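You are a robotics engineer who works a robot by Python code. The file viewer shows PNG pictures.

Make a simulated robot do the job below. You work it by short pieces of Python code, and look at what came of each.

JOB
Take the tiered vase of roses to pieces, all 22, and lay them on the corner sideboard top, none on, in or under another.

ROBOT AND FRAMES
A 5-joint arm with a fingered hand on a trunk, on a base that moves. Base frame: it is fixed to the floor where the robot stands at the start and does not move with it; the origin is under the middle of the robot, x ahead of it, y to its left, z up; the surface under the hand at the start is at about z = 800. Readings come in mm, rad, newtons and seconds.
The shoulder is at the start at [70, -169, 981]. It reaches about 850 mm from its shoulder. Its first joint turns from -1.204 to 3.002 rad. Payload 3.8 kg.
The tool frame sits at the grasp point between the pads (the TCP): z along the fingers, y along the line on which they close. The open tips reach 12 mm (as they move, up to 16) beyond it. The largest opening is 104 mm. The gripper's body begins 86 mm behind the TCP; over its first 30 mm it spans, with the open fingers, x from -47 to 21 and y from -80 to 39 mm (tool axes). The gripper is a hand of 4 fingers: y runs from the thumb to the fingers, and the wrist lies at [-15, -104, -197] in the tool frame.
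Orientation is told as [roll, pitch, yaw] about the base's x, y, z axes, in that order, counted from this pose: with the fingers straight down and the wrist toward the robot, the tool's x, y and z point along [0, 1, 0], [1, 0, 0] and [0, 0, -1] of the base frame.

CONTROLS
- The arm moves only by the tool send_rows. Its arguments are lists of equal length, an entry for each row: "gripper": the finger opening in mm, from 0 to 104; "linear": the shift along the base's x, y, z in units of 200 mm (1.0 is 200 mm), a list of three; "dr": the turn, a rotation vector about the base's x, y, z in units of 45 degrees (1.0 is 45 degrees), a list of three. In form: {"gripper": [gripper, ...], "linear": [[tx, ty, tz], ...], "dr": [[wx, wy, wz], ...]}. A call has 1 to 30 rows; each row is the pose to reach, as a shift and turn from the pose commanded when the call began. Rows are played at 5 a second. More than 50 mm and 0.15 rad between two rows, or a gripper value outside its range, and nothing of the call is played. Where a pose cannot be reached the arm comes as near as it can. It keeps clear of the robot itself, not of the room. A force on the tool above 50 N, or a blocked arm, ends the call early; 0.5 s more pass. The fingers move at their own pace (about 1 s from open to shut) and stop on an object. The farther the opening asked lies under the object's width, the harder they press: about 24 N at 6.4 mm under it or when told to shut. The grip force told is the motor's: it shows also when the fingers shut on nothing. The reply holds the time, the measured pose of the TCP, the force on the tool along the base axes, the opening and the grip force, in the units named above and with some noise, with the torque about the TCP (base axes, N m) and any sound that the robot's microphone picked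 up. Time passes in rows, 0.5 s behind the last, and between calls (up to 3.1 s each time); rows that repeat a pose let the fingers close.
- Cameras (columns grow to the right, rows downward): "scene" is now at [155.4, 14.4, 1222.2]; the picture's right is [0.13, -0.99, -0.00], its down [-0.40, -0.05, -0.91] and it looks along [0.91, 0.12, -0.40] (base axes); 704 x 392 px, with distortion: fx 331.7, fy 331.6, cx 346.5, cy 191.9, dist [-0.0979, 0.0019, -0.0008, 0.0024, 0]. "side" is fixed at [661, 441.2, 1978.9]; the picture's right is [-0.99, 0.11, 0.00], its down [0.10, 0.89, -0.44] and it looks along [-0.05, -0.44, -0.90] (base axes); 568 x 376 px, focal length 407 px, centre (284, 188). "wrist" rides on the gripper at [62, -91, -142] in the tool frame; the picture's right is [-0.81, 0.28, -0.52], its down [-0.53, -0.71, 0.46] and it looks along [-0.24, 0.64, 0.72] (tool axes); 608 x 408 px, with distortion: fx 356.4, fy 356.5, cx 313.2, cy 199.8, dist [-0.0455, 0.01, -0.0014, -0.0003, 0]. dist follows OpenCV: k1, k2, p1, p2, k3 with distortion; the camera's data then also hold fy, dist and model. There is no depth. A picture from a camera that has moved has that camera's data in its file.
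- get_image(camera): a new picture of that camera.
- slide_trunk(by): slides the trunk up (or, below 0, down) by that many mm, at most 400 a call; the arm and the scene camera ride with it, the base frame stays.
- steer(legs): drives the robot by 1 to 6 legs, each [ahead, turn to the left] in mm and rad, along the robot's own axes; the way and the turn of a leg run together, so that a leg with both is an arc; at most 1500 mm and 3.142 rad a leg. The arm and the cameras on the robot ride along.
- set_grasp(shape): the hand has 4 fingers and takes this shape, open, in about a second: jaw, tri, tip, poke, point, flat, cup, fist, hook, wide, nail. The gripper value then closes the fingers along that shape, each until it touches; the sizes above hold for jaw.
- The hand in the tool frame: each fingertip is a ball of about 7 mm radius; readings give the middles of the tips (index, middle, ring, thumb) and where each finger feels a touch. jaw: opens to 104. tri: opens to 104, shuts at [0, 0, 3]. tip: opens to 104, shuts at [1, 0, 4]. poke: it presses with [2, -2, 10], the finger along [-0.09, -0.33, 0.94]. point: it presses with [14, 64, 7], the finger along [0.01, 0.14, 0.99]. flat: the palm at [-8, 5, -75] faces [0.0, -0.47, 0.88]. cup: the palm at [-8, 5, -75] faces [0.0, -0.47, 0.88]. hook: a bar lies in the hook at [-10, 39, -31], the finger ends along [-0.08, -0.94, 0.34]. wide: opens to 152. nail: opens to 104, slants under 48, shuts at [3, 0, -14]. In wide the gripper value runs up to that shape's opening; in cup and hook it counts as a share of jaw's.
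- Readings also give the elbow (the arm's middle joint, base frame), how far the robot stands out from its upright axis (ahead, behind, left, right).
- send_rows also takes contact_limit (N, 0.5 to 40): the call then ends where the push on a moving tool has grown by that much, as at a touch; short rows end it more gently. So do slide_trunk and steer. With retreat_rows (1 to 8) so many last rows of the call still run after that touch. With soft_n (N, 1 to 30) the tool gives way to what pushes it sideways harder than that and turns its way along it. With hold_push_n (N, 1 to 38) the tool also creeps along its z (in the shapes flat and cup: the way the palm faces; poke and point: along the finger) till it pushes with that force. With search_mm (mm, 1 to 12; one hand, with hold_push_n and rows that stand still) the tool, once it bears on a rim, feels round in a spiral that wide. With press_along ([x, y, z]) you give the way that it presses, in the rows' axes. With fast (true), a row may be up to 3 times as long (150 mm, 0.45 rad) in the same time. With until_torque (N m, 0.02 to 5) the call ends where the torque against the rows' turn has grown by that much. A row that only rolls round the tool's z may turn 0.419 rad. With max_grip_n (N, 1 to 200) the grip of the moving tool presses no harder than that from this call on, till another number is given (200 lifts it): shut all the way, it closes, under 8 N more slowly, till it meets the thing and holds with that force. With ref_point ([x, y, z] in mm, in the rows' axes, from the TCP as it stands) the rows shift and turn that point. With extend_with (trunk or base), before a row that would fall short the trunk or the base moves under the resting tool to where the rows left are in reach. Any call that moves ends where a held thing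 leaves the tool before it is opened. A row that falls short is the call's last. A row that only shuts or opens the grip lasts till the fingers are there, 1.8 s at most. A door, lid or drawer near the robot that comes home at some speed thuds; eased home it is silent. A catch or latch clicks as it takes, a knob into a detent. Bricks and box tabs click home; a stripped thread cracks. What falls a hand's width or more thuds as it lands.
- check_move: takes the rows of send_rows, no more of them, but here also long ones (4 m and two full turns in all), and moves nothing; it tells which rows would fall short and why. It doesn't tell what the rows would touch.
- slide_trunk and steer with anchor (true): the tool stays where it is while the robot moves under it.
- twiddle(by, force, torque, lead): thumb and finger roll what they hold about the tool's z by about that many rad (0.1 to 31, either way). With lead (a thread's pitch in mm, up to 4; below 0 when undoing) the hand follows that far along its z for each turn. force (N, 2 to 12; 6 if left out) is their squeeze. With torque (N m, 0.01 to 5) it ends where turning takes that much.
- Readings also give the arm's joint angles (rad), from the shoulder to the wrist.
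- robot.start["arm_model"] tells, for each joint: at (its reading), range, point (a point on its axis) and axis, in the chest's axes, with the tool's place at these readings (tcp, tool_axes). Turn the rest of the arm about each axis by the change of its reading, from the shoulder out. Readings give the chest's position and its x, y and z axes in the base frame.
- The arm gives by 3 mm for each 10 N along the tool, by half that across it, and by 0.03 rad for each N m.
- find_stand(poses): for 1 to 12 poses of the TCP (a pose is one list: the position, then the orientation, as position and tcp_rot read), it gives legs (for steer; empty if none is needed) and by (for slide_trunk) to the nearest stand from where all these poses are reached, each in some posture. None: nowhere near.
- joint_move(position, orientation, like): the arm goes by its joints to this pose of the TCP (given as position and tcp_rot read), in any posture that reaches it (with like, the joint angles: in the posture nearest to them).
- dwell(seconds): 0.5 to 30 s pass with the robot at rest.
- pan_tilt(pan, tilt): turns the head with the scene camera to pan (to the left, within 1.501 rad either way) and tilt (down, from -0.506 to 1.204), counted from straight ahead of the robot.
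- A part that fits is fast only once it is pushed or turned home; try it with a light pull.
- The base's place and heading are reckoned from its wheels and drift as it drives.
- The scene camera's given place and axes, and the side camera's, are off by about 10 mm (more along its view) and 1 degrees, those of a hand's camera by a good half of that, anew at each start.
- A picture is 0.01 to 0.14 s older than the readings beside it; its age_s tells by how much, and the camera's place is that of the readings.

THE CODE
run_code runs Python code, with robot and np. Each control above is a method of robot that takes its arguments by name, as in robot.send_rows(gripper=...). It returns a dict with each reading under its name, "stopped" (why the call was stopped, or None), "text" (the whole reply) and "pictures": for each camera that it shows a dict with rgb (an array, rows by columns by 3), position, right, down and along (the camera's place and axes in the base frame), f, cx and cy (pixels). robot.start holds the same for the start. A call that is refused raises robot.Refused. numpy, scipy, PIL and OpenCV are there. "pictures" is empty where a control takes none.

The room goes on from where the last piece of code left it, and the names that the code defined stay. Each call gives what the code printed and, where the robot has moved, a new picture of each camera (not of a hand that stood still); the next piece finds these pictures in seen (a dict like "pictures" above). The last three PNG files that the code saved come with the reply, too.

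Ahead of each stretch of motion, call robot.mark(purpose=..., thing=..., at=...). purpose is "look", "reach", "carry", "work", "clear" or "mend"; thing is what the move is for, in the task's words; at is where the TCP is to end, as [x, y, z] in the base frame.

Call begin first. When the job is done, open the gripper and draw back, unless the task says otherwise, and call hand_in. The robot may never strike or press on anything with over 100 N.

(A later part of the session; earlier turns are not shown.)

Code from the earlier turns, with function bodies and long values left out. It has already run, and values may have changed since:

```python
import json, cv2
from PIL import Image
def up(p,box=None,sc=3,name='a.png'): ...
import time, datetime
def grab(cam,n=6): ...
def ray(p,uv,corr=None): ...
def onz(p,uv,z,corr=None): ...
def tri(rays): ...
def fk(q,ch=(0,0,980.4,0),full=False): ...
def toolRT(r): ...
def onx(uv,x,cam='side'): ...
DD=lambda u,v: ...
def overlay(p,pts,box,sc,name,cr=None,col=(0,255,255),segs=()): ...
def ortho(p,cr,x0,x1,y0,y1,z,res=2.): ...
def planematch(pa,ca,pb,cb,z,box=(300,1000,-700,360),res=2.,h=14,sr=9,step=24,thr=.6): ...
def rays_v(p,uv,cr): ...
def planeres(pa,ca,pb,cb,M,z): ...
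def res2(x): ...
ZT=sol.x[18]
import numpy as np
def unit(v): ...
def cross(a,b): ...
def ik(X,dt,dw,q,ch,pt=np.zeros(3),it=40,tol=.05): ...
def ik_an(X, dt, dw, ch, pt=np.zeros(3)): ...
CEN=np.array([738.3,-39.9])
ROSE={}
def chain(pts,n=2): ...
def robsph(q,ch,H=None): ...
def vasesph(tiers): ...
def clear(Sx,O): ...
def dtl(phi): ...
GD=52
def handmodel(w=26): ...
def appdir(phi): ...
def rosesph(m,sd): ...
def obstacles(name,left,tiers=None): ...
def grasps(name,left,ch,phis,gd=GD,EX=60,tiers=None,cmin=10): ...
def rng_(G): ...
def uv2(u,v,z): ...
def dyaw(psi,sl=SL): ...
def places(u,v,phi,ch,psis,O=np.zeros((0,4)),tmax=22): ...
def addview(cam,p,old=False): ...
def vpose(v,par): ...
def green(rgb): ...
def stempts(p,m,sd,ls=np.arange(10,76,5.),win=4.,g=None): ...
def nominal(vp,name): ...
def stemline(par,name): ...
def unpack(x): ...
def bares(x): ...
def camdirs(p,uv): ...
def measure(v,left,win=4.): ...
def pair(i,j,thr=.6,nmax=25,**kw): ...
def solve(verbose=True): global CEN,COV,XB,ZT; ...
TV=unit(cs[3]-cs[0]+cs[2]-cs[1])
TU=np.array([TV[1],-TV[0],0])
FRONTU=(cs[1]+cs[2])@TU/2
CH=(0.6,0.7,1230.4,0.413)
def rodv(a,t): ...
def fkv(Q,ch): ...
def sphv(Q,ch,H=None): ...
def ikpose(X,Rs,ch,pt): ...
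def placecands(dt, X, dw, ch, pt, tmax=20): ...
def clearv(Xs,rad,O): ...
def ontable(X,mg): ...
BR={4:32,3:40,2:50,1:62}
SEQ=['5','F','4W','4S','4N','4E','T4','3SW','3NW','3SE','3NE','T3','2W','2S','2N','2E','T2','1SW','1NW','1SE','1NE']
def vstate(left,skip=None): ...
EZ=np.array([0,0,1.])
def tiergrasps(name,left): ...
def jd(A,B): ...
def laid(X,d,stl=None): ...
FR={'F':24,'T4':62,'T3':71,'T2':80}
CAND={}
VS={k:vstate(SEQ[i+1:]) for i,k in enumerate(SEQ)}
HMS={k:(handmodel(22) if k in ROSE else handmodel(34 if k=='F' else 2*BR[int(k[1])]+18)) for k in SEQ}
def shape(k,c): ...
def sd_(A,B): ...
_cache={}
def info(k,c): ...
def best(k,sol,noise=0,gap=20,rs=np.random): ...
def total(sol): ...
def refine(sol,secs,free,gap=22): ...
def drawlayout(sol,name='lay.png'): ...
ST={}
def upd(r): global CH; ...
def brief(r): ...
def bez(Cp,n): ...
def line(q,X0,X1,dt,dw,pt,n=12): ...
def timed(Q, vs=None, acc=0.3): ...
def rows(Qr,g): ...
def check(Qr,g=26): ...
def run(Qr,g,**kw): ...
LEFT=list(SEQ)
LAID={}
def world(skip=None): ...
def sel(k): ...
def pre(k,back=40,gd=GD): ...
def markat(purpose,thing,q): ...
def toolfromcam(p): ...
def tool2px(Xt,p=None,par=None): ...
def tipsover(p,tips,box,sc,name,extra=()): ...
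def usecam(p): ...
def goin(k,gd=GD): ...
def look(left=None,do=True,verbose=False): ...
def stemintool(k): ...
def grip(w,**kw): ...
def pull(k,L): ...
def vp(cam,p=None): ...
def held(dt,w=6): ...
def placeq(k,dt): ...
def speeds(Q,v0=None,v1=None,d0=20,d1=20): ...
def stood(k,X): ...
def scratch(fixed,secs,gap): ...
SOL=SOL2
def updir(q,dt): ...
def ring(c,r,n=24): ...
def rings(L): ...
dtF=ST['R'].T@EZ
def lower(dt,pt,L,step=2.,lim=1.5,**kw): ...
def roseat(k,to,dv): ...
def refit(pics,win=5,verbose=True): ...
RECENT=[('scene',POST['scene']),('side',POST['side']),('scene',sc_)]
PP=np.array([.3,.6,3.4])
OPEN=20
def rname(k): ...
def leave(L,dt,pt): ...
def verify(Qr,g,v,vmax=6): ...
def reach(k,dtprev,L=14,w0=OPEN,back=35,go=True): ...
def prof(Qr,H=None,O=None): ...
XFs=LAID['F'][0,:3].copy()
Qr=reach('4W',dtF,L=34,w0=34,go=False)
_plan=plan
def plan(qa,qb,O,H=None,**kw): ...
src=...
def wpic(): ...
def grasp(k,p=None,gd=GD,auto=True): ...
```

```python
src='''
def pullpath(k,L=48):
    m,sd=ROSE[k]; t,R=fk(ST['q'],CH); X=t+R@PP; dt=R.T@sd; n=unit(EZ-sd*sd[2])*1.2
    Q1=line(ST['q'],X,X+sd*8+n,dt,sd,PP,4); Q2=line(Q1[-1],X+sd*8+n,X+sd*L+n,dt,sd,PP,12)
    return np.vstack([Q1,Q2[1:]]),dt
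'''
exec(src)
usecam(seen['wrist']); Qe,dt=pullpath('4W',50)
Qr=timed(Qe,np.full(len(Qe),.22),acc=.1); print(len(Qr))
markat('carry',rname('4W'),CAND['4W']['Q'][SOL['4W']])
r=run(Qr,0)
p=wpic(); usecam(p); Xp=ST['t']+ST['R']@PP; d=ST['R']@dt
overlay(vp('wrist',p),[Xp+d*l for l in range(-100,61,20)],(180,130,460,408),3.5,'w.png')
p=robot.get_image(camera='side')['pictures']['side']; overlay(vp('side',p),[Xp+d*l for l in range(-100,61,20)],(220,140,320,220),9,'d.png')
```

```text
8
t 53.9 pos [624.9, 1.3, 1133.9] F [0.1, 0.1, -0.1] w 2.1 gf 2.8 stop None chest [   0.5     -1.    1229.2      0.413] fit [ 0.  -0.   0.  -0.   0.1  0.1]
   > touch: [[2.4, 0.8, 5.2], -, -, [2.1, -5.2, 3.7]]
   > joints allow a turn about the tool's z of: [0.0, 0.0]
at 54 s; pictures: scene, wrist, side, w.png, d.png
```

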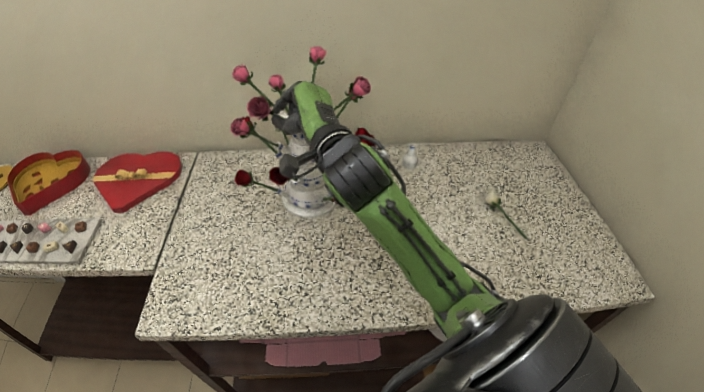

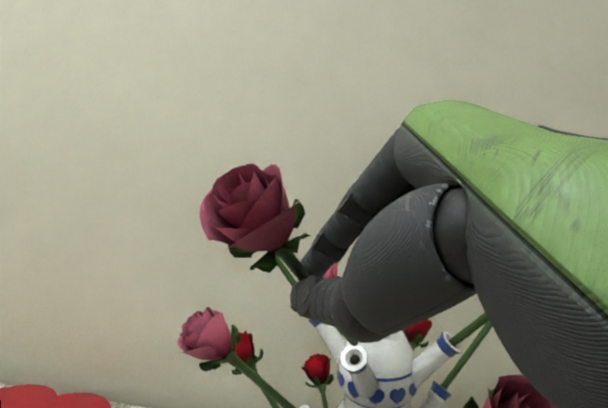

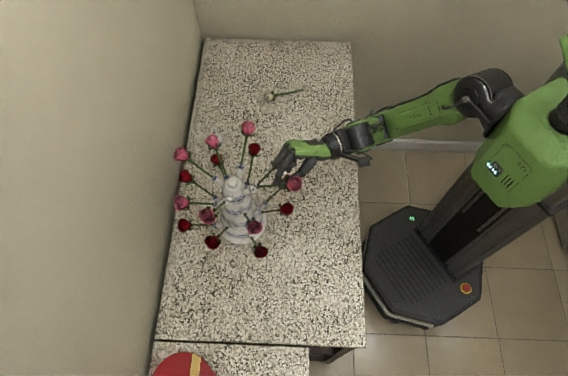

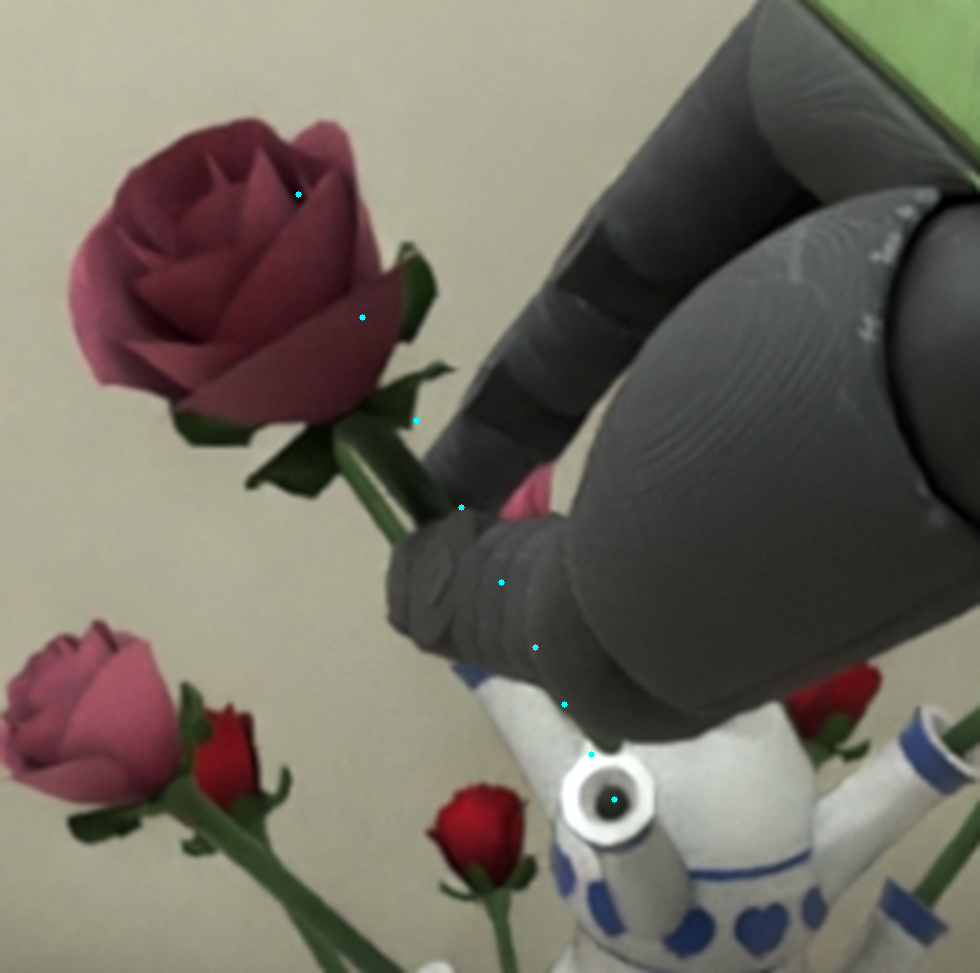

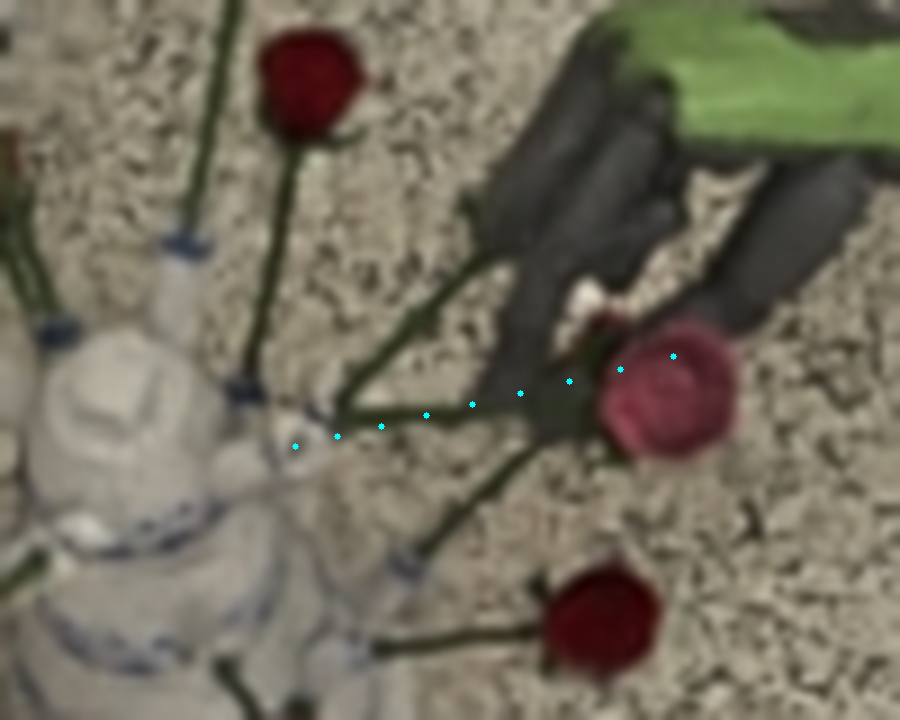

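```python
pw=vp('wrist'); pd=vp('side')
Bc=tri([ray(pw,np.array([180+245/3.5-.5,130+280/3.5-.5])),ray(pd,np.array([220+668/9-.5,140+392/9-.5]))])
En=tri([ray(pw,np.array([180+610/3.5-.5,130+745/3.5-.5])),ray(pd,np.array([220+342/9-.5,140+418/9-.5]))])
bt=ST['R'].T@(Bc-ST['t']); et=ST['R'].T@(En-ST['t']); print(bt,et,unit(bt-et),dt,np.linalg.norm(bt-et)); print('tool axes',ST['R'].T.round(2))
print(ST['t'],fk(Qr[-1],CH)[0]); print(np.round(Qe[[0,-1]],2))
pe=refit([('scene',seen['scene']),('side',seen['side'])])
```

```text
[ 45.4449  -5.9859 -26.3932] [-61.9712   2.0899  50.1739] [ 0.8128 -0.0611 -0.5794] [ 0.7666  0.0008 -0.6421] 132.15884337351721
tool axes [[-0.23  0.81  0.54]
 [ 0.69 -0.25  0.68]
 [ 0.68  0.53 -0.51]]
[ 624.9056    1.936  1134.8653] [ 624.6267    1.424  1135.504 ]
[[ 0.19  0.58  2.2  -0.87  1.12]
 [ 0.26  0.51  2.35 -1.07  1.06]]
tiers {1: [0.1, -0.1, -0.1], 2: [0.3, -0.4, -0.1], 3: [-0.6, -0.2, 0.6], 4: [-1.4, -1.4, 1.5]} view err [[0.0, -0.2, 0.1], [0.0, 0.1, -0.1]] rms 0.31
seen [' 4N 4E 3NW 3SE 2N 1NW 1NE', ' 4W 4S 4N 4E 3SW 3NE 2S 2E 1NE']
at 54 s; pictures: none, as the robot has not moved
```

```python
PP=np.array([0.,0.,2.8])
src='''
def carry(k,dt,Qe=None,va=None,go=True):
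    if k in LEFT: LEFT.remove(k)
    q,qu,X,d=placeq(k,dt); q0=ST['q'] if Qe is None else Qe[-1]
    Q,v=plan(q0,q,world(),held(dt),va=va if Qe is None else Qe[-1]-Qe[-2],vb=q-qu,M=36,ta=.06,tb=.15)
    if Qe is not None:
        Q=np.vstack([Qe,Q[1:]]); vs=speeds(Q,.22,.2,d0=36,d1=8)
    else: vs=speeds(Q,None,.2,d1=8)
    Qr=timed(Q,vs); print(len(Qr),fkv(Qr,CH)[0].round(0).astype(int).tolist()[::2],'lean',np.degrees(np.arcsin(fk(q,CH)[1][2,1])).round(0))
    if not go: return Qr
    verify(Qr,0,v); markat('carry',rname(k),q); r=run(Qr,0); LAID[k]=laid(X,d); ST['dt']=dt
    print('pinch height',((ST['t']+ST['R']@PP)[2]-ZT).round(1)); return r
'''
exec(src)
dt=unit(bt-et)
r=carry('4W',dt,va=Qe[-1]-Qe[-2])
```

```text
plan: viol 2.6 min clear [  8.  -1. 266.] len 1.93/1.16
   hard viol 0.0
18 [[622, 1, 1140], [623, -40, 1155], [618, -110, 1146], [605, -167, 1107], [588, -214, 1049], [566, -259, 982], [538, -303, 914], [509, -344, 852], [497, -359, 821]] lean 4.0
t 56.8 pos [560.3, -264.5, 971.7] F [0.4, 0.5, 0.4] w 0.2 gf 3.5 stop stopped in row 13: the held thing left the tool; the commanded pose is now the measured one chest [   0.1      0.2   1230.6      0.413] fit [ 0.1  0.2 -0.1 -0.4 -0.1 -0.2]
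   > joints allow a turn about the tool's z of: [0.0, 0.0]
   > heard: thud, thud, thud
   > stopped in row 13: the held thing left the tool; the commanded pose is now the measured one
Traceback (most recent call last):
  File "code52", line 18, in <module>
    r=carry('4W',dt,va=Qe[-1]-Qe[-2])
RuntimeError: stopped: stopped in row 13: the held thing left the tool; the commanded pose is now the measured one
at 57 s; pictures: scene, wrist, side
```

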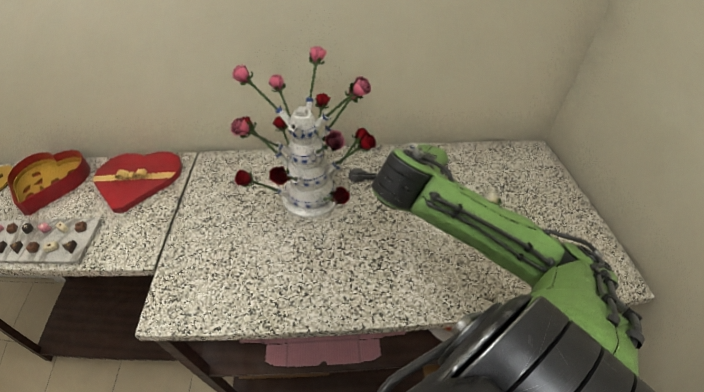

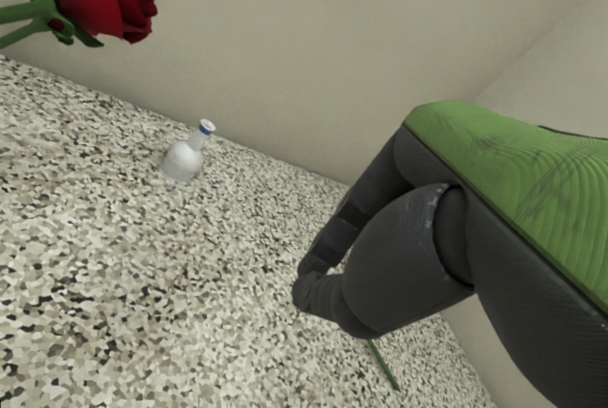

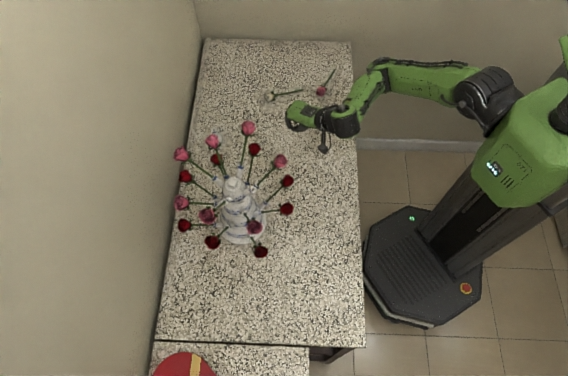

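```python
del LAID['4W'] if False else None
```

```text
Traceback (most recent call last):
  File "code53", line 2
    del LAID['4W'] if False else None
        ^^^^^^^^^^^^^^^^^^^^^^^^^^^^^
SyntaxError: cannot delete conditional expression
at 57 s; pictures: none, as the robot has not moved
```

```python
print(LAID.keys(),LEFT)
SD=grab('side',3)
up(SD,(255,55,365,125),10,'d.png'); up(seen['wrist'],(300,280,480,408),5,'w.png')
pe=refit([('scene',seen['scene']),('side',SD)]); RECENT=[('scene',seen['scene']),('side',SD)]
```

```text
dict_keys(['5', 'F']) ['4S', '4N', '4E', 'T4', '3SW', '3NW', '3SE', '3NE', 'T3', '2W', '2S', '2N', '2E', 'T2', '1SW', '1NW', '1SE', '1NE']
tiers {1: [0.1, -0.1, -0.1], 2: [0.4, -0.4, -0.2], 3: [-0.3, 0.1, 0.4], 4: [-0.7, -0.4, 0.8]} view err [[0.0, -0.0, 0.0], [-0.1, 0.0, -0.0]] rms 0.28
seen [' 4S 4N 4E 3SW 3NW 3SE 3NE 2S 2N 1NW 1SE 1NE', ' 4S 4N 4E 3SW 3NE 2S 2E 1NE']
at 57 s; pictures: d.png, w.png
```

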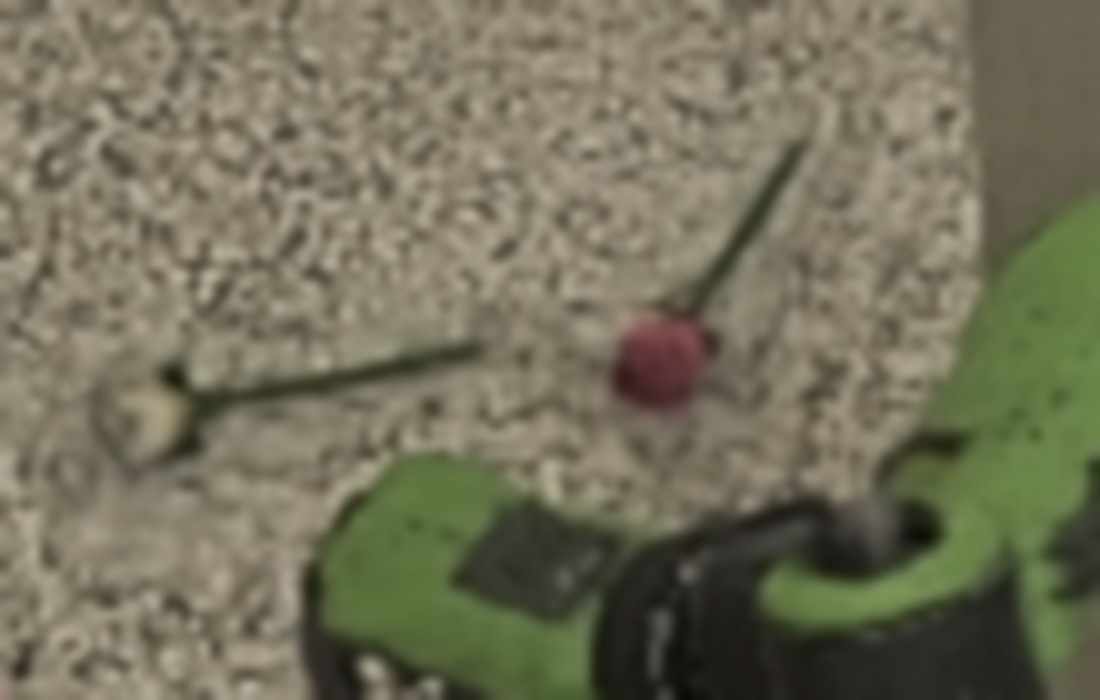

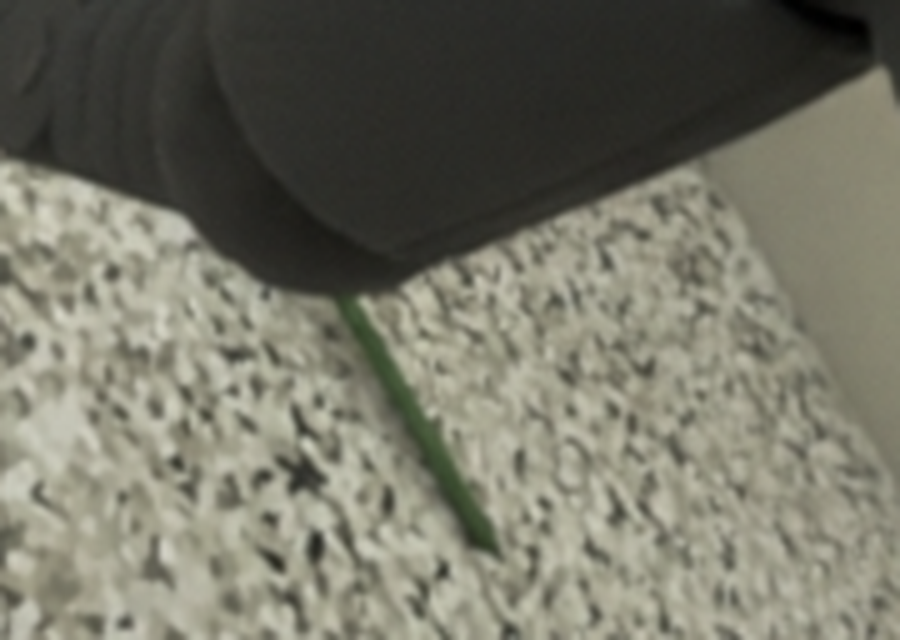

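```python
pd=vp('side',SD); E=lambda u,v:np.array([255+u/10-.5,55+v/10-.5])
bw=onz(pd,E(143,412),ZT+15); ew=onz(pd,E(482,347),ZT+2.5); bp=onz(pd,E(660,361),ZT+15); ep=onz(pd,E(805,142),ZT+2.5)
print(bw,ew,np.linalg.norm(bw-ew),LAID['5'][0],LAID['5'][2]); print(bp,ep,np.linalg.norm(bp-ep),bp@TU-FRONTU,ep@TU-FRONTU)
print(onz(vp('wrist'),np.array([300+490/5-.5,280+545/5-.5]),ZT+2.5))
# bloom-centred model
GD=106; STL=137; PP=np.array([0,0,2.]); OPEN=48; SL=np.radians(5.3); PH_=17.
HM=handmodel(OPEN)
def laid(X,d,stl=None): return np.array([np.r_[X,20],np.r_[X-d*17,17]]+[np.r_[X-d*l,4] for l in np.linspace(35,STL,11)])
def held(dt,w=30): return np.vstack([handmodel(w),[np.r_[PP,15],np.r_[PP-dt*17,12]]+[np.r_[PP-dt*l,3] for l in np.linspace(35,STL,9)]])
def grasps(name,left,ch,phis,gd=106,EX=48,tiers=None,cmin=10):
    m,sd=ROSE[name]; O=obstacles(name,left,tiers); own=rosesph(m,sd); out=[]
    for phi in phis:
        for q in ik_an(m+sd*gd,dtl(phi),sd,ch,PP):
            qa,n1=ik(m+sd*gd,dtl(phi),sd,q,ch,PP+appdir(phi)*40); qe,n2=ik(m+sd*(gd+EX),dtl(phi),sd,q,ch,PP)
            if max(n1,n2)>.3: continue
            c=np.min([clear(robsph(x,ch),O) for x in (q,qa,qe)],0); o=min(clear(robsph(x,ch)[14:],own)[0] for x in (q,qa))
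            if c.min()>cmin and o>2: out.append(dict(phi=phi,q=q,qa=qa,qe=qe,c=c,own=o,jump=max(np.abs(qa-q).max(),np.abs(qe-q).max())))
    return out
def appdir(phi): return np.array([0,0,1.])
PH=list(range(-180,-130,5))+list(range(-65,35,5))+list(range(145,180,5))
RG={}
for i,name in enumerate(SEQ):
    if name not in LEFT or name not in ROSE: continue
    left=SEQ[i:]; tiers=[1]+[int(k[1]) for k in left if k[0]=='T']
    RG[name]=[g for g in grasps(name,[k for k in left if k in ROSE],CH,PH,tiers=tiers,cmin=18) if g['jump']<.45 and g['q'][2]>.45 and g['qe'][2]>.4]
    print(name,' '.join('%d(%d|%.1f)'%(g['phi'],g['c'].min(),g['q'][4]) for g in RG[name]), round(min(g['own'] for g in RG[name]),1) if RG[name] else '')
```

```text
[ 607.509  -514.3684  815.7064] [ 480.2762 -540.352   803.2064] 130.45911969839798 [ 614.4566 -515.6433  818.7941   21.    ] [ 476.4147 -533.8169  804.1601    4.    ]
[ 418.9111 -516.2359  815.7064] [ 345.716  -624.1004  803.2064] 130.95241993781838 122.58333845965632 66.87100342097858
[ 482.2886 -539.4077  803.2064]
4S -180(43|-0.4) -175(47|-0.3) -170(51|-0.3) -170(45|1.9) -165(55|-0.2) -165(53|1.9) -160(59|-0.1) -160(59|1.9) -155(62|-0.0) -150(66|0.0) -150(69|0.1) -145(70|0.1) -140(71|0.2) -135(71|0.3) -60(68|2.5) -55(66|2.5) -50(63|2.5) -45(60|2.6) -40(57|2.6) -35(53|2.6) -30(50|2.6) -25(47|2.6) -20(44|2.6) -20(52|-1.6) -15(41|2.7) -15(45|-1.5) -10(38|2.7) -10(38|-1.4) -5(33|2.7) -5(33|-1.2) 0(25|2.7) 170(26|-0.5) 175(37|-0.4) 6.6
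4N -180(30|-2.0) -175(38|-2.0) -170(45|-1.9) -165(51|-1.9) -160(57|-1.8) -155(62|-1.8) -25(68|0.8) -20(67|0.8) -15(67|0.9) -10(66|1.0) -5(66|1.1) 0(66|1.1) 5(62|1.2) 10(56|1.3) 15(49|1.3) 20(43|1.4) 25(33|1.4) 30(23|1.5) 175(22|-2.1) 4.8
4E -180(34|-1.1) -175(32|-1.1) -15(36|1.8) -10(36|1.9) -5(36|2.0) 0(32|2.1) 5(28|2.1) 10(22|2.2) 155(27|-1.3) 160(34|-1.2) 165(34|-1.2) 170(34|-1.2) 175(34|-1.2) 6.6
3SW -180(35|-1.1) -175(44|-1.0) -170(52|-1.0) -165(59|-0.9) -160(67|-0.8) -155(70|-0.8) -155(64|-1.4) -150(69|-1.3) -45(73|1.8) -40(67|1.8) -35(62|1.9) -30(55|1.9) -25(45|1.9) -20(36|2.0) -15(27|2.0) -10(19|2.0) 170(18|-1.3) 175(27|-1.2) 6.6
3NW -180(29|-2.3) -175(36|-2.3) -170(45|-2.2) -165(53|-2.2) -160(61|-2.1) -155(68|-2.1) -150(75|-2.1) -145(79|-2.0) -65(80|-0.6) -60(76|-0.4) -55(73|-0.2) -50(71|0.0) -45(71|0.2) -40(71|0.3) -35(72|0.4) -30(73|0.5) -25(73|0.6) -20(71|0.7) -15(67|0.8) -10(60|0.9) -5(48|1.0) 0(38|1.0) 5(27|1.1) 175(20|-2.4) 6.6
3SE -180(69|-0.5) -180(63|1.8) -175(71|-0.5) -175(66|1.8) -170(72|-0.4) -170(68|1.8) -165(72|-0.4) -165(70|1.9) -160(72|-0.4) -160(72|1.9) -155(72|-0.3) -155(72|2.0) -150(72|-0.3) -150(72|2.0) -145(72|-0.2) -145(72|2.1) -140(69|-0.1) -140(71|2.2) -135(71|2.4) -65(81|-2.2) -60(80|-2.2) -55(76|-2.1) -50(72|-2.1) -45(68|-2.1) -40(65|-2.0) -35(61|-2.0) -30(53|-1.9) -25(44|-1.8) -20(36|-1.8) -15(33|2.5) -15(28|-1.7) -10(24|2.6) -10(20|-1.6) 170(54|1.8) 175(62|-0.4) 175(59|1.8) 6.6
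3NE -180(50|-1.6) -5(30|1.5) 0(30|1.6) 5(30|1.6) 10(30|1.7) 15(30|1.8) 20(30|1.8) 25(30|1.9) 30(30|2.0) 145(20|-1.9) 150(25|-1.8) 155(29|-1.8) 160(35|-1.7) 165(40|-1.7) 170(44|-1.7) 175(48|-1.6) 4.8
2W -170(22|-1.9) -165(37|-1.9) -160(53|-1.8) -155(70|-1.8) -150(79|-1.7) -145(79|-1.7) -140(79|-1.7) -135(79|-1.6) -65(87|0.2) -60(90|0.4) -55(92|0.5) -50(86|0.7) -45(81|0.8) -40(76|0.9) -35(71|1.0) -30(62|1.1) -25(53|1.2) -20(43|1.2) -15(33|1.3) -10(22|1.4) 6.6
2S -160(28|-0.3) -160(62|2.2) -155(42|-0.2) -155(72|2.2) -150(57|-0.1) -150(77|2.2) -145(73|-0.0) -145(81|2.2) -140(83|0.1) -135(88|0.2) -65(79|2.3) -60(78|2.4) -55(78|2.4) -50(77|2.4) -45(74|2.4) -40(71|2.4) -35(69|2.4) -35(73|-1.6) -30(66|2.4) -30(68|-1.5) -25(54|2.5) -20(35|2.5) 6.6
2N -180(35|-2.0) -175(43|-2.0) -170(50|-1.9) -165(57|-1.9) -160(64|-1.8) -155(69|-1.8) -25(79|0.8) -20(79|0.9) -15(79|1.0) -10(78|1.0) -5(76|1.1) 0(72|1.2) 5(68|1.2) 10(64|1.3) 15(60|1.3) 20(54|1.4) 25(42|1.5) 30(27|1.5) 175(25|-2.1) 4.8
2E -15(19|1.9) -10(20|2.0) -5(19|2.1) 0(19|2.1) 5(18|2.2) 6.6
1SW -145(95|-1.3) -140(95|-1.2) -60(95|0.8) -50(95|1.5) -45(95|1.5) -40(88|1.6) -35(69|1.6) -30(50|1.7) -25(32|1.7) 6.6
1NW -180(59|-2.4) -175(82|-2.3) -170(95|-2.3) -165(95|-2.2) -160(95|-2.2) -155(95|-2.1) -150(95|-2.1) -145(95|-2.1) -140(95|-2.1) -135(95|-2.0) -60(95|-0.4) -55(95|-0.2) -50(95|-0.0) -45(95|0.1) -40(95|0.3) -35(96|0.4) -30(95|0.5) -25(91|0.6) -20(88|0.7) -15(84|0.8) -10(80|0.8) -5(76|0.9) 0(72|1.0) 5(68|1.0) 10(64|1.1) 15(54|1.1) 20(33|1.1) 175(37|-2.4) 6.6
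1SE -180(87|-0.3) -175(85|-0.3) -170(83|-0.3) -165(78|-0.3) -160(74|-0.3) -160(88|2.2) -155(67|-0.2) -155(84|2.3) -150(62|-0.2) -145(58|-0.1) -45(66|2.2) -40(79|2.3) -35(94|2.4) -30(95|2.4) -25(92|2.5) -20(88|2.6) -15(84|2.6) -10(80|2.7) -5(76|2.8) 6.6
1NE 145(26|-1.9) 150(27|-1.8) 155(27|-1.8) 160(28|-1.7) 6.6
at 57 s; pictures: none, as the robot has not moved
```

```python
STL=135
UU,VV,PS=np.meshgrid(np.arange(425,880,12.),np.arange(-650,380,12.),np.radians(np.arange(-180,180,6)),indexing='ij')
XP=UU.reshape(-1,1)*TU+VV.reshape(-1,1)*TV+[0,0,ZT+PH_]; DW=dyaw(PS.ravel()[:,None],SL*np.ones((PS.size,1)))[...,0].T
okk=ontable(XP,55)&ontable(XP-DW*STL,30); XP=XP[okk]; DW=DW[okk]
NT=np.array([i for i,h in enumerate(HM) if h[2]<-5]+list(range(len(HM),len(HM)+14)))
PC={}; t0=time.time()
for phi in list(range(-180,-145,5))+list(range(-50,30,5))+list(range(145,180,5)):
    i,Q,tau=placecands(dtl(phi),XP,DW,CH,PP,tmax=13)
    Xs,rad=sphv(Q,CH); _,dt_,dw_=clearv(Xs,rad,[]); g=(dt_[:,NT].min(1)>6)&(dw_.min(1)>40)&(dt_[:,14:].min(1)>12)
    PC[phi]=dict(X=XP[i][g],d=DW[i][g],Q=Q[g],tau=tau[g]); print(phi,g.sum(),end='; ')
print(time.time()-t0)
dP=unit(bp-ep); dP=dyaw(np.arctan2(dP[1],dP[0]),SL)
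RG['4W']=[]
for phi in PC:
    for q in ik_an(bp+[0,0,1],dtl(phi),dP,CH,PP):
        R=fk(q,CH)[1]; tau=np.degrees(np.arcsin(R[2,1]))
        if R[2,2]<0 and abs(tau)<25:
            qa,e=ik(bp+[0,0,45],dtl(phi),dP,q,CH,PP); c=np.array(clear(robsph(q,CH)[14:],np.zeros((0,4)))); print(phi,q.round(2),round(tau),c.round(0),round(e,1))
            if abs(tau)<8 and e<.3: RG['4W'].append(dict(phi=phi,q=q,qa=qa,qe=qa,c=np.array([50.]),own=6))
```

```text
-180 6805; -175 7472; -170 8340; -165 9189; -160 9818; -155 10324; -150 10671; -50 6559; -45 6906; -40 6973; -35 6902; -30 6880; -25 6884; -20 7072; -15 7313; -10 7770; -5 8401; 0 9186; 5 10043; 10 10912; 15 11631; 20 12238; 25 12656; 145 6506; 150 6359; 155 6228; 160 6052; 165 6051; 170 6163; 175 6402; 34.73780274391174
-50 [-0.79  1.21  1.81 -1.61  1.53] 16 [1.0e+09 2.5e+01 2.5e+02] 0.0
-45 [-0.9   1.28  1.84 -1.57  1.74] 20 [1.00e+09 3.10e+01 2.47e+02] 0.0
-40 [-1.03  1.38  1.86 -1.52  1.97] 22 [1.00e+09 3.80e+01 2.49e+02] 24.4
at 57 s; pictures: none, as the robot has not moved
```

```python
psi0=np.degrees(np.arctan2(dP[1],dP[0])); print(psi0,ST['q'].round(2))
for h in (1130,1230,1330):
  ch=(CH[0],CH[1],h,CH[3]); print('h',h)
  for phi in list(range(-60,50,10))+list(range(130,240,10)):
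    o=[]
    for dpsi in range(-50,51,10):
        for q in ik_an(bp+[0,0,1],dtl(phi),dyaw(np.radians(psi0+dpsi),SL),ch,PP):
            R=fk(q,ch)[1]; tau=np.degrees(np.arcsin(R[2,1])); c=clear(robsph(q,ch)[14:],np.zeros((0,4)))
            if R[2,2]<0 and abs(tau)<14 and c[1]>10: o.append('%d:t%d%s'%(dpsi,tau,np.round(q,1).tolist()))
    if o: print('  ',phi,' '.join(o))
```

```text
55.83984310015865 [-0.01  0.96  2.26 -1.94  1.28]
h 1130
h 1230
   -60 -30:t6[-0.2, 0.9, 1.3, -1.9, 1.0] -20:t6[-0.3, 1.0, 1.5, -1.9, 1.0] -10:t6[-0.4, 1.0, 1.6, -1.8, 1.1] 0:t6[-0.6, 1.1, 1.7, -1.7, 1.1] 10:t4[-0.8, 1.2, 1.8, -1.6, 1.2] 20:t2[-1.1, 1.4, 1.9, -1.4, 1.4]
   20 50:t-4[-1.0, 1.3, 0.7, 1.1, 1.7]
   30 30:t-12[-1.0, 1.3, 0.7, 1.1, 2.1]
   130 -50:t6[-0.7, 1.1, 0.5, 1.6, -0.3] -40:t-4[-0.8, 1.2, 0.6, 1.5, -0.4]
   140 -50:t5[-0.8, 1.2, 0.6, 1.5, -0.1] -40:t-2[-0.9, 1.2, 0.7, 1.4, -0.3] -30:t-10[-1.0, 1.3, 0.7, 1.4, -0.5]
   150 -50:t4[-0.9, 1.3, 0.7, 1.4, -0.0]
h 1330
   -60 -30:t-12[0.1, 0.8, 0.9, -1.6, 0.7] -20:t-11[-0.1, 0.8, 1.1, -1.6, 0.7] -10:t-12[-0.2, 0.8, 1.2, -1.5, 0.7]
   -50 -50:t0[0.2, 0.8, 0.7, -1.6, 1.1] -40:t2[0.0, 0.8, 0.9, -1.7, 1.1] -30:t1[-0.1, 0.8, 1.1, -1.6, 1.1] -20:t1[-0.2, 0.8, 1.3, -1.5, 1.1] -10:t0[-0.4, 0.9, 1.4, -1.4, 1.0] 0:t-2[-0.5, 0.9, 1.5, -1.3, 1.0] 10:t-4[-0.6, 1.0, 1.5, -1.2, 1.0] 20:t-8[-0.7, 1.0, 1.6, -1.1, 0.9] 30:t-12[-0.8, 1.1, 1.6, -0.9, 0.9]
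   -40 -50:t11[-0.0, 0.8, 1.0, -1.7, 1.4] -40:t11[-0.1, 0.8, 1.2, -1.7, 1.4] -30:t10[-0.3, 0.8, 1.3, -1.6, 1.4] -20:t9[-0.4, 0.9, 1.4, -1.5, 1.4] -10:t7[-0.5, 0.9, 1.5, -1.3, 1.3] 0:t4[-0.6, 1.0, 1.5, -1.2, 1.3] 10:t1[-0.7, 1.1, 1.6, -1.1, 1.3] 20:t-2[-0.9, 1.1, 1.6, -0.9, 1.3] 30:t-7[-0.9, 1.2, 1.6, -0.7, 1.2] 40:t-13[-1.0, 1.3, 1.6, -0.6, 1.1]
   -30 -20:t13[-0.5, 0.9, 1.5, -1.4, 1.6] -10:t10[-0.7, 1.0, 1.6, -1.2, 1.6] 0:t7[-0.8, 1.1, 1.6, -1.0, 1.6] 10:t2[-0.9, 1.2, 1.6, -0.9, 1.6] 20:t-2[-1.0, 1.3, 1.6, -0.7, 1.6] 30:t-8[-1.1, 1.4, 1.5, -0.5, 1.5]
   -20 -10:t10[-0.8, 1.1, 1.6, -1.0, 1.9] 0:t5[-1.0, 1.2, 1.6, -0.8, 1.9] 10:t0[-1.1, 1.4, 1.5, -0.6, 2.0]
   -10 -20:t12[-0.9, 1.1, 1.6, -1.0, 2.2] -10:t5[-1.0, 1.3, 1.6, -0.7, 2.2] 40:t-11[-1.1, 1.4, 1.2, 0.1, 1.6] 50:t-9[-1.1, 1.3, 1.2, 0.3, 1.4]
   0 -30:t10[-0.9, 1.2, 1.6, -1.0, 2.4] 20:t-10[-1.1, 1.3, 1.2, 0.2, 2.0] 30:t-8[-1.0, 1.3, 1.1, 0.3, 1.8] 40:t-4[-1.0, 1.2, 1.1, 0.4, 1.6] 50:t2[-0.9, 1.2, 0.9, 0.6, 1.3]
   10 -50:t12[-0.8, 1.0, 1.6, -1.2, 2.6] -40:t6[-1.0, 1.2, 1.6, -0.9, 2.7] 0:t-13[-1.1, 1.3, 1.2, 0.2, 2.3] 10:t-10[-1.0, 1.3, 1.1, 0.3, 2.1] 20:t-7[-1.0, 1.2, 1.0, 0.4, 1.9] 30:t-2[-0.9, 1.2, 0.9, 0.5, 1.7] 40:t7[-0.7, 1.1, 0.8, 0.8, 1.4]
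   20 0:t-13[-1.0, 1.2, 1.0, 0.4, 2.3] 10:t-8[-0.9, 1.1, 0.9, 0.5, 2.1] 20:t-1[-0.8, 1.1, 0.8, 0.7, 1.9] 30:t10[-0.6, 1.0, 0.6, 0.9, 1.6]
   30 0:t-12[-0.8, 1.1, 0.8, 0.6, 2.3] 10:t-4[-0.7, 1.0, 0.7, 0.7, 2.0]
at 57 s; pictures: none, as the robot has not moved
```

```python
for phi in (-55,):
    i,Q,tau=placecands(dtl(phi),XP,DW,CH,PP,tmax=13)
    Xs,rad=sphv(Q,CH); _,dt_,dw_=clearv(Xs,rad,[]); g=(dt_[:,NT].min(1)>6)&(dw_.min(1)>40)&(dt_[:,14:].min(1)>12)
    PC[phi]=dict(X=XP[i][g],d=DW[i][g],Q=Q[g],tau=tau[g]); print(phi,g.sum())
q=[x for x in ik_an(bp+[0,0,1],dtl(-55),dP,CH,PP) if fk(x,CH)[1][2,2]<0][0]; qa,e=ik(bp+[0,0,45],dtl(-55),dP,q,CH,PP)
print(q,qa,e,np.degrees(np.arcsin(fk(q,CH)[1][2,1])),clearv(*sphv(q[None],CH),[])[1][0].round(0))
RG['4W']=[dict(phi=-55,q=q,qa=qa,qe=qa,c=np.array([50.]),own=6)]
ROSE['4W']=(bp-dP*106,dP)
LAID['5']=laid(bw,unit(bw-ew))
SEQ=['4W']+[k for k in LEFT]
for k in SEQ:
    if k not in RG: continue
    G=[g for g in RG[k] if g['phi'] in PC and (g['phi']!=-55 or k=='4W')]
    parts=[(np.full(len(PC[g['phi']]['Q']),i),PC[g['phi']],g) for i,g in enumerate(G)]
    pen=np.concatenate([.03*np.maximum(np.abs(p['tau'])-7,0)+.03*max(0,-g['phi']-40)*(g['phi']>-90)+.03*max(0,35-g['c'].min())+.1*max(0,6-g['own']) for _,p,g in parts])
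    CAND[k]=dict(G=G,gi=np.concatenate([p[0] for p in parts]),pen=pen,**{f:np.concatenate([p[1][f] for p in parts]) for f in ('X','d','Q')})
src='''
def setup():
    global VS,HMS
    _cache.clear()
    VS={k:vstate([j for j in SEQ[i+1:] if j in LEFT]) for i,k in enumerate(SEQ)}
    HMS={k:(handmodel(46) if k in ROSE else handmodel(2*BR[int(k[1])]+18)) for k in SEQ}
    for k in SEQ:
        for g in CAND[k]['G']: g['S']=np.vstack([robsph(g[x],CH,HMS[k]) for x in ('q','qa')])
def best(k,sol,noise=0,gap=20,rs=np.random):
    i=SEQ.index(k); C_=CAND[k]; QA=np.array([g['qa'] for g in C_['G']]); QE=np.array([g['qe'] for g in C_['G']])[C_['gi']]
    cost=C_['pen']+jd(QE,C_['Q'])
    qp=ST['q'] if i==0 else (CAND[SEQ[i-1]]['Q'][sol[SEQ[i-1]]] if SEQ[i-1] in sol else None)
    if qp is not None: cost=cost+jd(QA,qp)[C_['gi']]
    if i+1<len(SEQ):
        n=SEQ[i+1]; cost=cost+(jd(C_['Q'],CAND[n]['G'][CAND[n]['gi'][sol[n]]]['qa']) if n in sol else np.min([jd(C_['Q'],g['qa']) for g in CAND[n]['G'][::3]],0))
    if noise: cost=cost+noise*np.sin(C_['X']@rs.randn(3)/120+rs.rand()*6)
    E=np.vstack([info(j,sol[j])[1] for j in SEQ[:i] if j in sol]+list(LAID.values())); late=[j for j in SEQ[i+1:] if j in sol]
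    A=np.vstack([E,VS[k][VS[k][:,2]<ZT+80]]+[info(j,sol[j])[1] for j in late])
    Lp=np.vstack([np.array([[0,0,-1e4,1.]])]+[info(j,sol[j])[2]+[0,0,0,10] for j in late]+[CAND[j]['G'][CAND[j]['gi'][sol[j]]]['S']+[0,0,0,25] for j in late]); Lp=Lp[Lp[:,2]-Lp[:,3]<ZT+95]
    if not len(Lp): Lp=np.array([[0,0,-1e4,1.]])
    gok=np.array([sd_(g['S'],E)>(25 if k!='4W' else 5) for g in C_['G']]); ok=gok[C_['gi']]
    occ=np.zeros((180,264),np.uint8)
    for a in A: cv2.circle(occ,(int(round((a[1]+900)/5)),int(round((a[0]-150)/5))),int(a[3]/5),1,-1)
    DT=cv2.distanceTransform(1-occ,cv2.DIST_L2,5)*5; idx=np.where(ok)[0]
    for l,r in (((0,21),(-STL,4),(-100,4),(-65,4),(-20,15)) if k in ROSE else ((0,FR[k]),)):
        P=C_['X'][idx]+C_['d'][idx]*l; idx=idx[DT[np.round((P[:,0]-150)/5).astype(int),np.round((P[:,1]+900)/5).astype(int)]>r+gap-1]
    for c in idx[np.argsort(cost[idx])][:1500]:
        o,sh,hp=info(k,c)
        if o and sd_(sh,A)>gap and sd_(hp,E)>10 and sd_(sh,Lp)>0: return c
    return None
def total(sol):
    T=0;q=ST['q']
    for k in SEQ:
        C_=CAND[k];c=sol[k];g=C_['G'][C_['gi'][c]]
        T+=C_['pen'][c]+jd(g['qe'],C_['Q'][c])+jd(q,g['qa']); q=C_['Q'][c]
    return T
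def drawlayout(sol,name='lay.png'):
    im,G=ortho(vp('side'),None,200,1020,-860,400,ZT,1.); im=(im*.5+110).astype(np.uint8).copy()
    f=lambda X:(int(400-X[1]),int(1020-X[0]))
    for k in SEQ:
        for a in shape(k,sol[k]): cv2.circle(im,f(a),int(a[3]),(200,0,0) if k in ROSE else (0,0,200),1)
        cv2.putText(im,k,f(CAND[k]['X'][sol[k]]),0,.55,(0,0,0),2)
    for a in np.vstack(list(LAID.values())): cv2.circle(im,f(a),int(a[3]),(0,120,0),1)
    cv2.circle(im,f(CEN),77,(0,0,200),2); Image.fromarray(im).save(name)
def listlayout(sol):
    for k in SEQ:
        C_=CAND[k];c=sol[k];g=C_['G'][C_['gi'][c]]; print(k,g['phi'],int(g['c'].min()),g['q'].round(2),C_['Q'][c].round(2),C_['X'][c].round(0),round(jd(g['qe'],C_['Q'][c]),2),round(np.degrees(np.arcsin(fk(C_['Q'][c],CH)[1][2,1]))))
'''
exec(src); setup()
B=scratch({},80,22)
SOL2,T=refine(B[1],150,SEQ,gap=22); print(T); drawlayout(SOL2); listlayout(SOL2)
```

```text
-55 5963
[-0.6918  1.155   1.7681 -1.6468  1.331 ] [-0.8174  1.2868  1.8787 -1.7954  1.5866] 8.085811889113079e-05 11.61353929441724 [ 13.  19.  25.  31.  37.  45.  54.   1.   6.  12.  18.  23.  33.  42.  70.  57.  45.  41.  37.  40.  43.  84.  72.  60.  56.  52.  55.  58.  80.  83.  86.
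  89.  92.  67.  70.  73.  76.  78.  53.  56.  59.  62.  65.  73.  81.  19. 276. 240. 205. 172. 142. 114.  85. 428. 401. 375. 348. 321. 295. 269.]
140 57.655222565461
55.71736494377885
4W -55 50 [-0.69  1.16  1.77 -1.65  1.33] [-0.6   1.07  1.88 -1.8   1.19] [ 406. -466.  818.] 0.54 7
4S -150 69 [ 0.6   0.66  2.11 -1.67  0.14] [ 0.06  0.19  2.   -1.43  1.06] [553.   9. 818.] 1.54 -7
4N 20 43 [ 0.71  0.24  1.63 -0.98  1.38] [ 0.15 -0.15  1.9  -1.45  0.56] [502. 150. 818.] 1.37 -10
4E 165 34 [ 1.01  0.36  1.28 -1.23 -1.21] [ 0.46 -0.18  1.5  -1.37 -0.94] [591. 173. 818.] 1.45 -8
T4 (np.int64(13), -13) 17 [ 0.87  0.31  1.46 -1.7  -0.06] [ 0.75 -0.11  1.02 -1.09 -0.5 ] [689. 201. 830.] 0.98 0
3SW -180 35 [-0.08  0.79  1.58  0.97 -1.11] [-0.26  0.38  2.28 -1.3   0.4 ] [479. -77. 818.] 2.51 7
3NW 0 38 [ 0.33  0.21  1.94 -0.71  1.04] [ 0.05  0.43  2.03 -1.8   1.21] [ 533. -121.  818.] 1.07 -8
3SE -15 33 [ 0.75  0.56  1.58 -1.74  2.52] [ 0.56  0.71  0.95 -1.88  1.63] [ 616. -365.  818.] 0.93 -2
3NE 25 30 [ 0.79  0.33  1.27 -0.9   1.91] [ 0.26  0.13  1.69 -1.23  1.04] [633.  57. 818.] 1.38 -5
T3 (np.int64(340), 9) 17 [ 0.72  0.34  1.47 -1.6   0.67] [ 0.63  0.79  0.75 -1.28  1.46] [ 716. -436.  830.] 1.18 0
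2W -30 62 [-0.07  0.5   2.13 -0.46  1.1 ] [-0.38  0.8   2.14 -1.06  0.47] [ 533. -194.  818.] 0.89 8
2S -40 71 [-0.06  0.98  1.31  0.62  2.41] [ 0.15  1.01  0.8  -0.93  0.75] [ 601. -618.  818.] 1.92 10
2N 0 72 [ 0.74  0.18  1.36 -1.07  1.16] [ 0.48  0.8   0.91 -1.8   2.01] [ 603. -448.  818.] 1.46 5
2E 0 19 [ 0.85  0.44  1.11 -1.2   2.13] [ 0.57  0.92  0.5  -1.03  1.4 ] [ 658. -566.  818.] 1.16 7
T2 (np.int64(13), -13) 18 [ 0.67  0.29  1.36 -1.4   0.01] [ 0.49  0.6   1.23 -1.35  0.55] [ 719. -259.  830.] 0.67 0
1SW -30 50 [-0.2   0.81  1.48  0.72  1.68] [-0.11  0.67  2.05 -1.85  0.76] [ 489. -248.  818.] 2.36 -6
1NW -15 84 [ 0.31  0.11  1.77 -0.81  0.76] [ 0.29  0.43  1.67 -1.57  0.51] [ 628. -136.  818.] 0.8 -5
1SE -170 83 [ 0.64  0.52  1.33 -1.2  -0.33] [ 0.87  0.14  0.68 -0.82  0.25] [793.  69. 818.] 1.02 5
1NE 160 28 [ 0.89  0.19  0.79 -0.58 -1.75] [ 0.59 -0.29  1.19 -1.16 -1.13] [605. 268. 818.] 1.45 -6
at 57 s; pictures: lay.png
```

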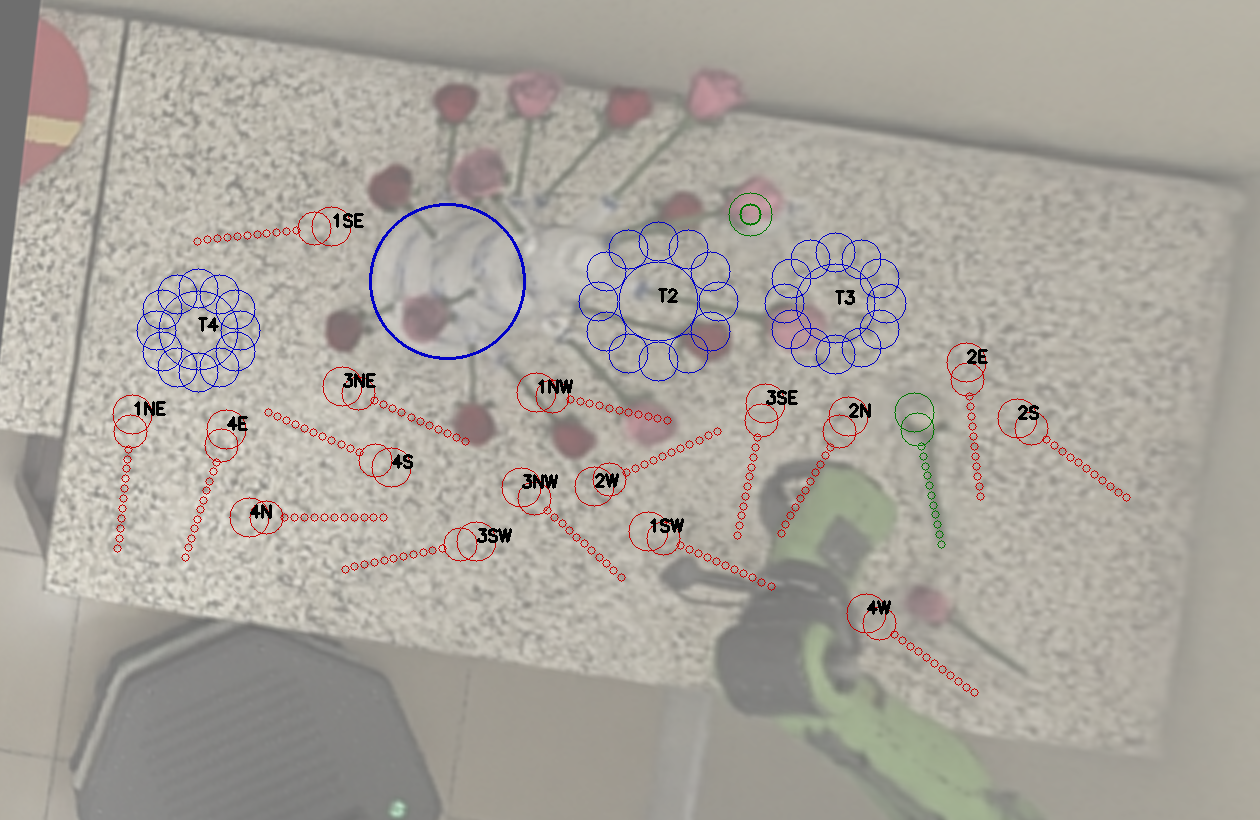

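```python
SOL=SOL2
CAND['4W']['pen']=CAND['4W']['pen']+np.linalg.norm(CAND['4W']['X'][:,:2]-[470,-450],axis=1)*.02
s2={k:c for k,c in SOL.items() if k!='4W'}; SOL['4W']=best('4W',s2,gap=24); c=SOL['4W']; print(CAND['4W']['X'][c],CAND['4W']['d'][c],CAND['4W']['Q'][c])
dt=dtl(-57); Xg=bp+[0,0,2.5]
qg,e=ik(Xg,dt,dP,q,CH,PP,tol=.02); qa,e2=ik(Xg+[0,0,42],dt,dP,qg,CH,PP,tol=.02); print(qg,qa,e,e2,np.degrees(np.arcsin(fk(qg,CH)[1][2,1])),clearv(*sphv(qg[None],CH,handmodel(44)),[])[1][0][[0,7,45]])
usecam(seen['wrist'])
Q,v=plan(ST['q'],qa,np.vstack([world(),laid(bp,dP)]),handmodel(46),vb=qg-qa,tb=.05)
Qr=timed(Q); print(len(Qr),fkv(Qr,CH)[0].round(0).astype(int).tolist())
Qd=timed(line(qa,Xg+[0,0,42],Xg,dt,dP,PP),np.full(12,.3)); print(check(np.vstack([Qr,Qd]),46))
verify(Qr,46,v); markat('mend','fallen pink rose',qg)
r=run(Qr,np.interp(np.arange(len(Qr)),[0,5],[10,46])); print(fk(qa,CH)[0])
```

```text
[ 469.0517 -451.6143  817.7064] [0.4979 0.8623 0.0924] [-0.3656  1.0004  1.7596 -1.7002  0.8547]
[-0.6599  1.1391  1.7558 -1.6645  1.2593] [-0.7771  1.2626  1.864  -1.8016  1.4999] 0.00016241196105440728 6.067584223243455e-05 9.888374194595169 [13.4846  3.7365 18.1332]
plan: viol 0.9 min clear [ 16.  40. 245.] len 1.32/1.31
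   hard viol 0.0
11 [[559, -270, 968], [552, -284, 959], [541, -307, 944], [526, -338, 926], [508, -372, 911], [488, -406, 899], [468, -440, 889], [448, -473, 879], [432, -496, 871], [423, -510, 865], [419, -515, 861]]
every row is in reach
fingertips at the last pose, as now bent (base frame): [[422.0, -520.0, 816.0], [434.0, -480.0, 858.0], [426.0, -480.0, 875.0], [414.0, -512.0, 816.0]]
t 59.6 pos [419.4, -515.2, 861.0] F [0.0, -0.4, -1.0] w 43.7 gf 0.1 stop None chest [   0.8     -0.2   1231.1      0.413] fit [ 0.1  0.1 -0.2 -0.3 -0.  -0. ]
   > joints allow a turn about the tool's z of: [0.0, 0.0]
[ 420.1825 -515.1192  861.8783]
at 60 s; pictures: scene, wrist, side
```

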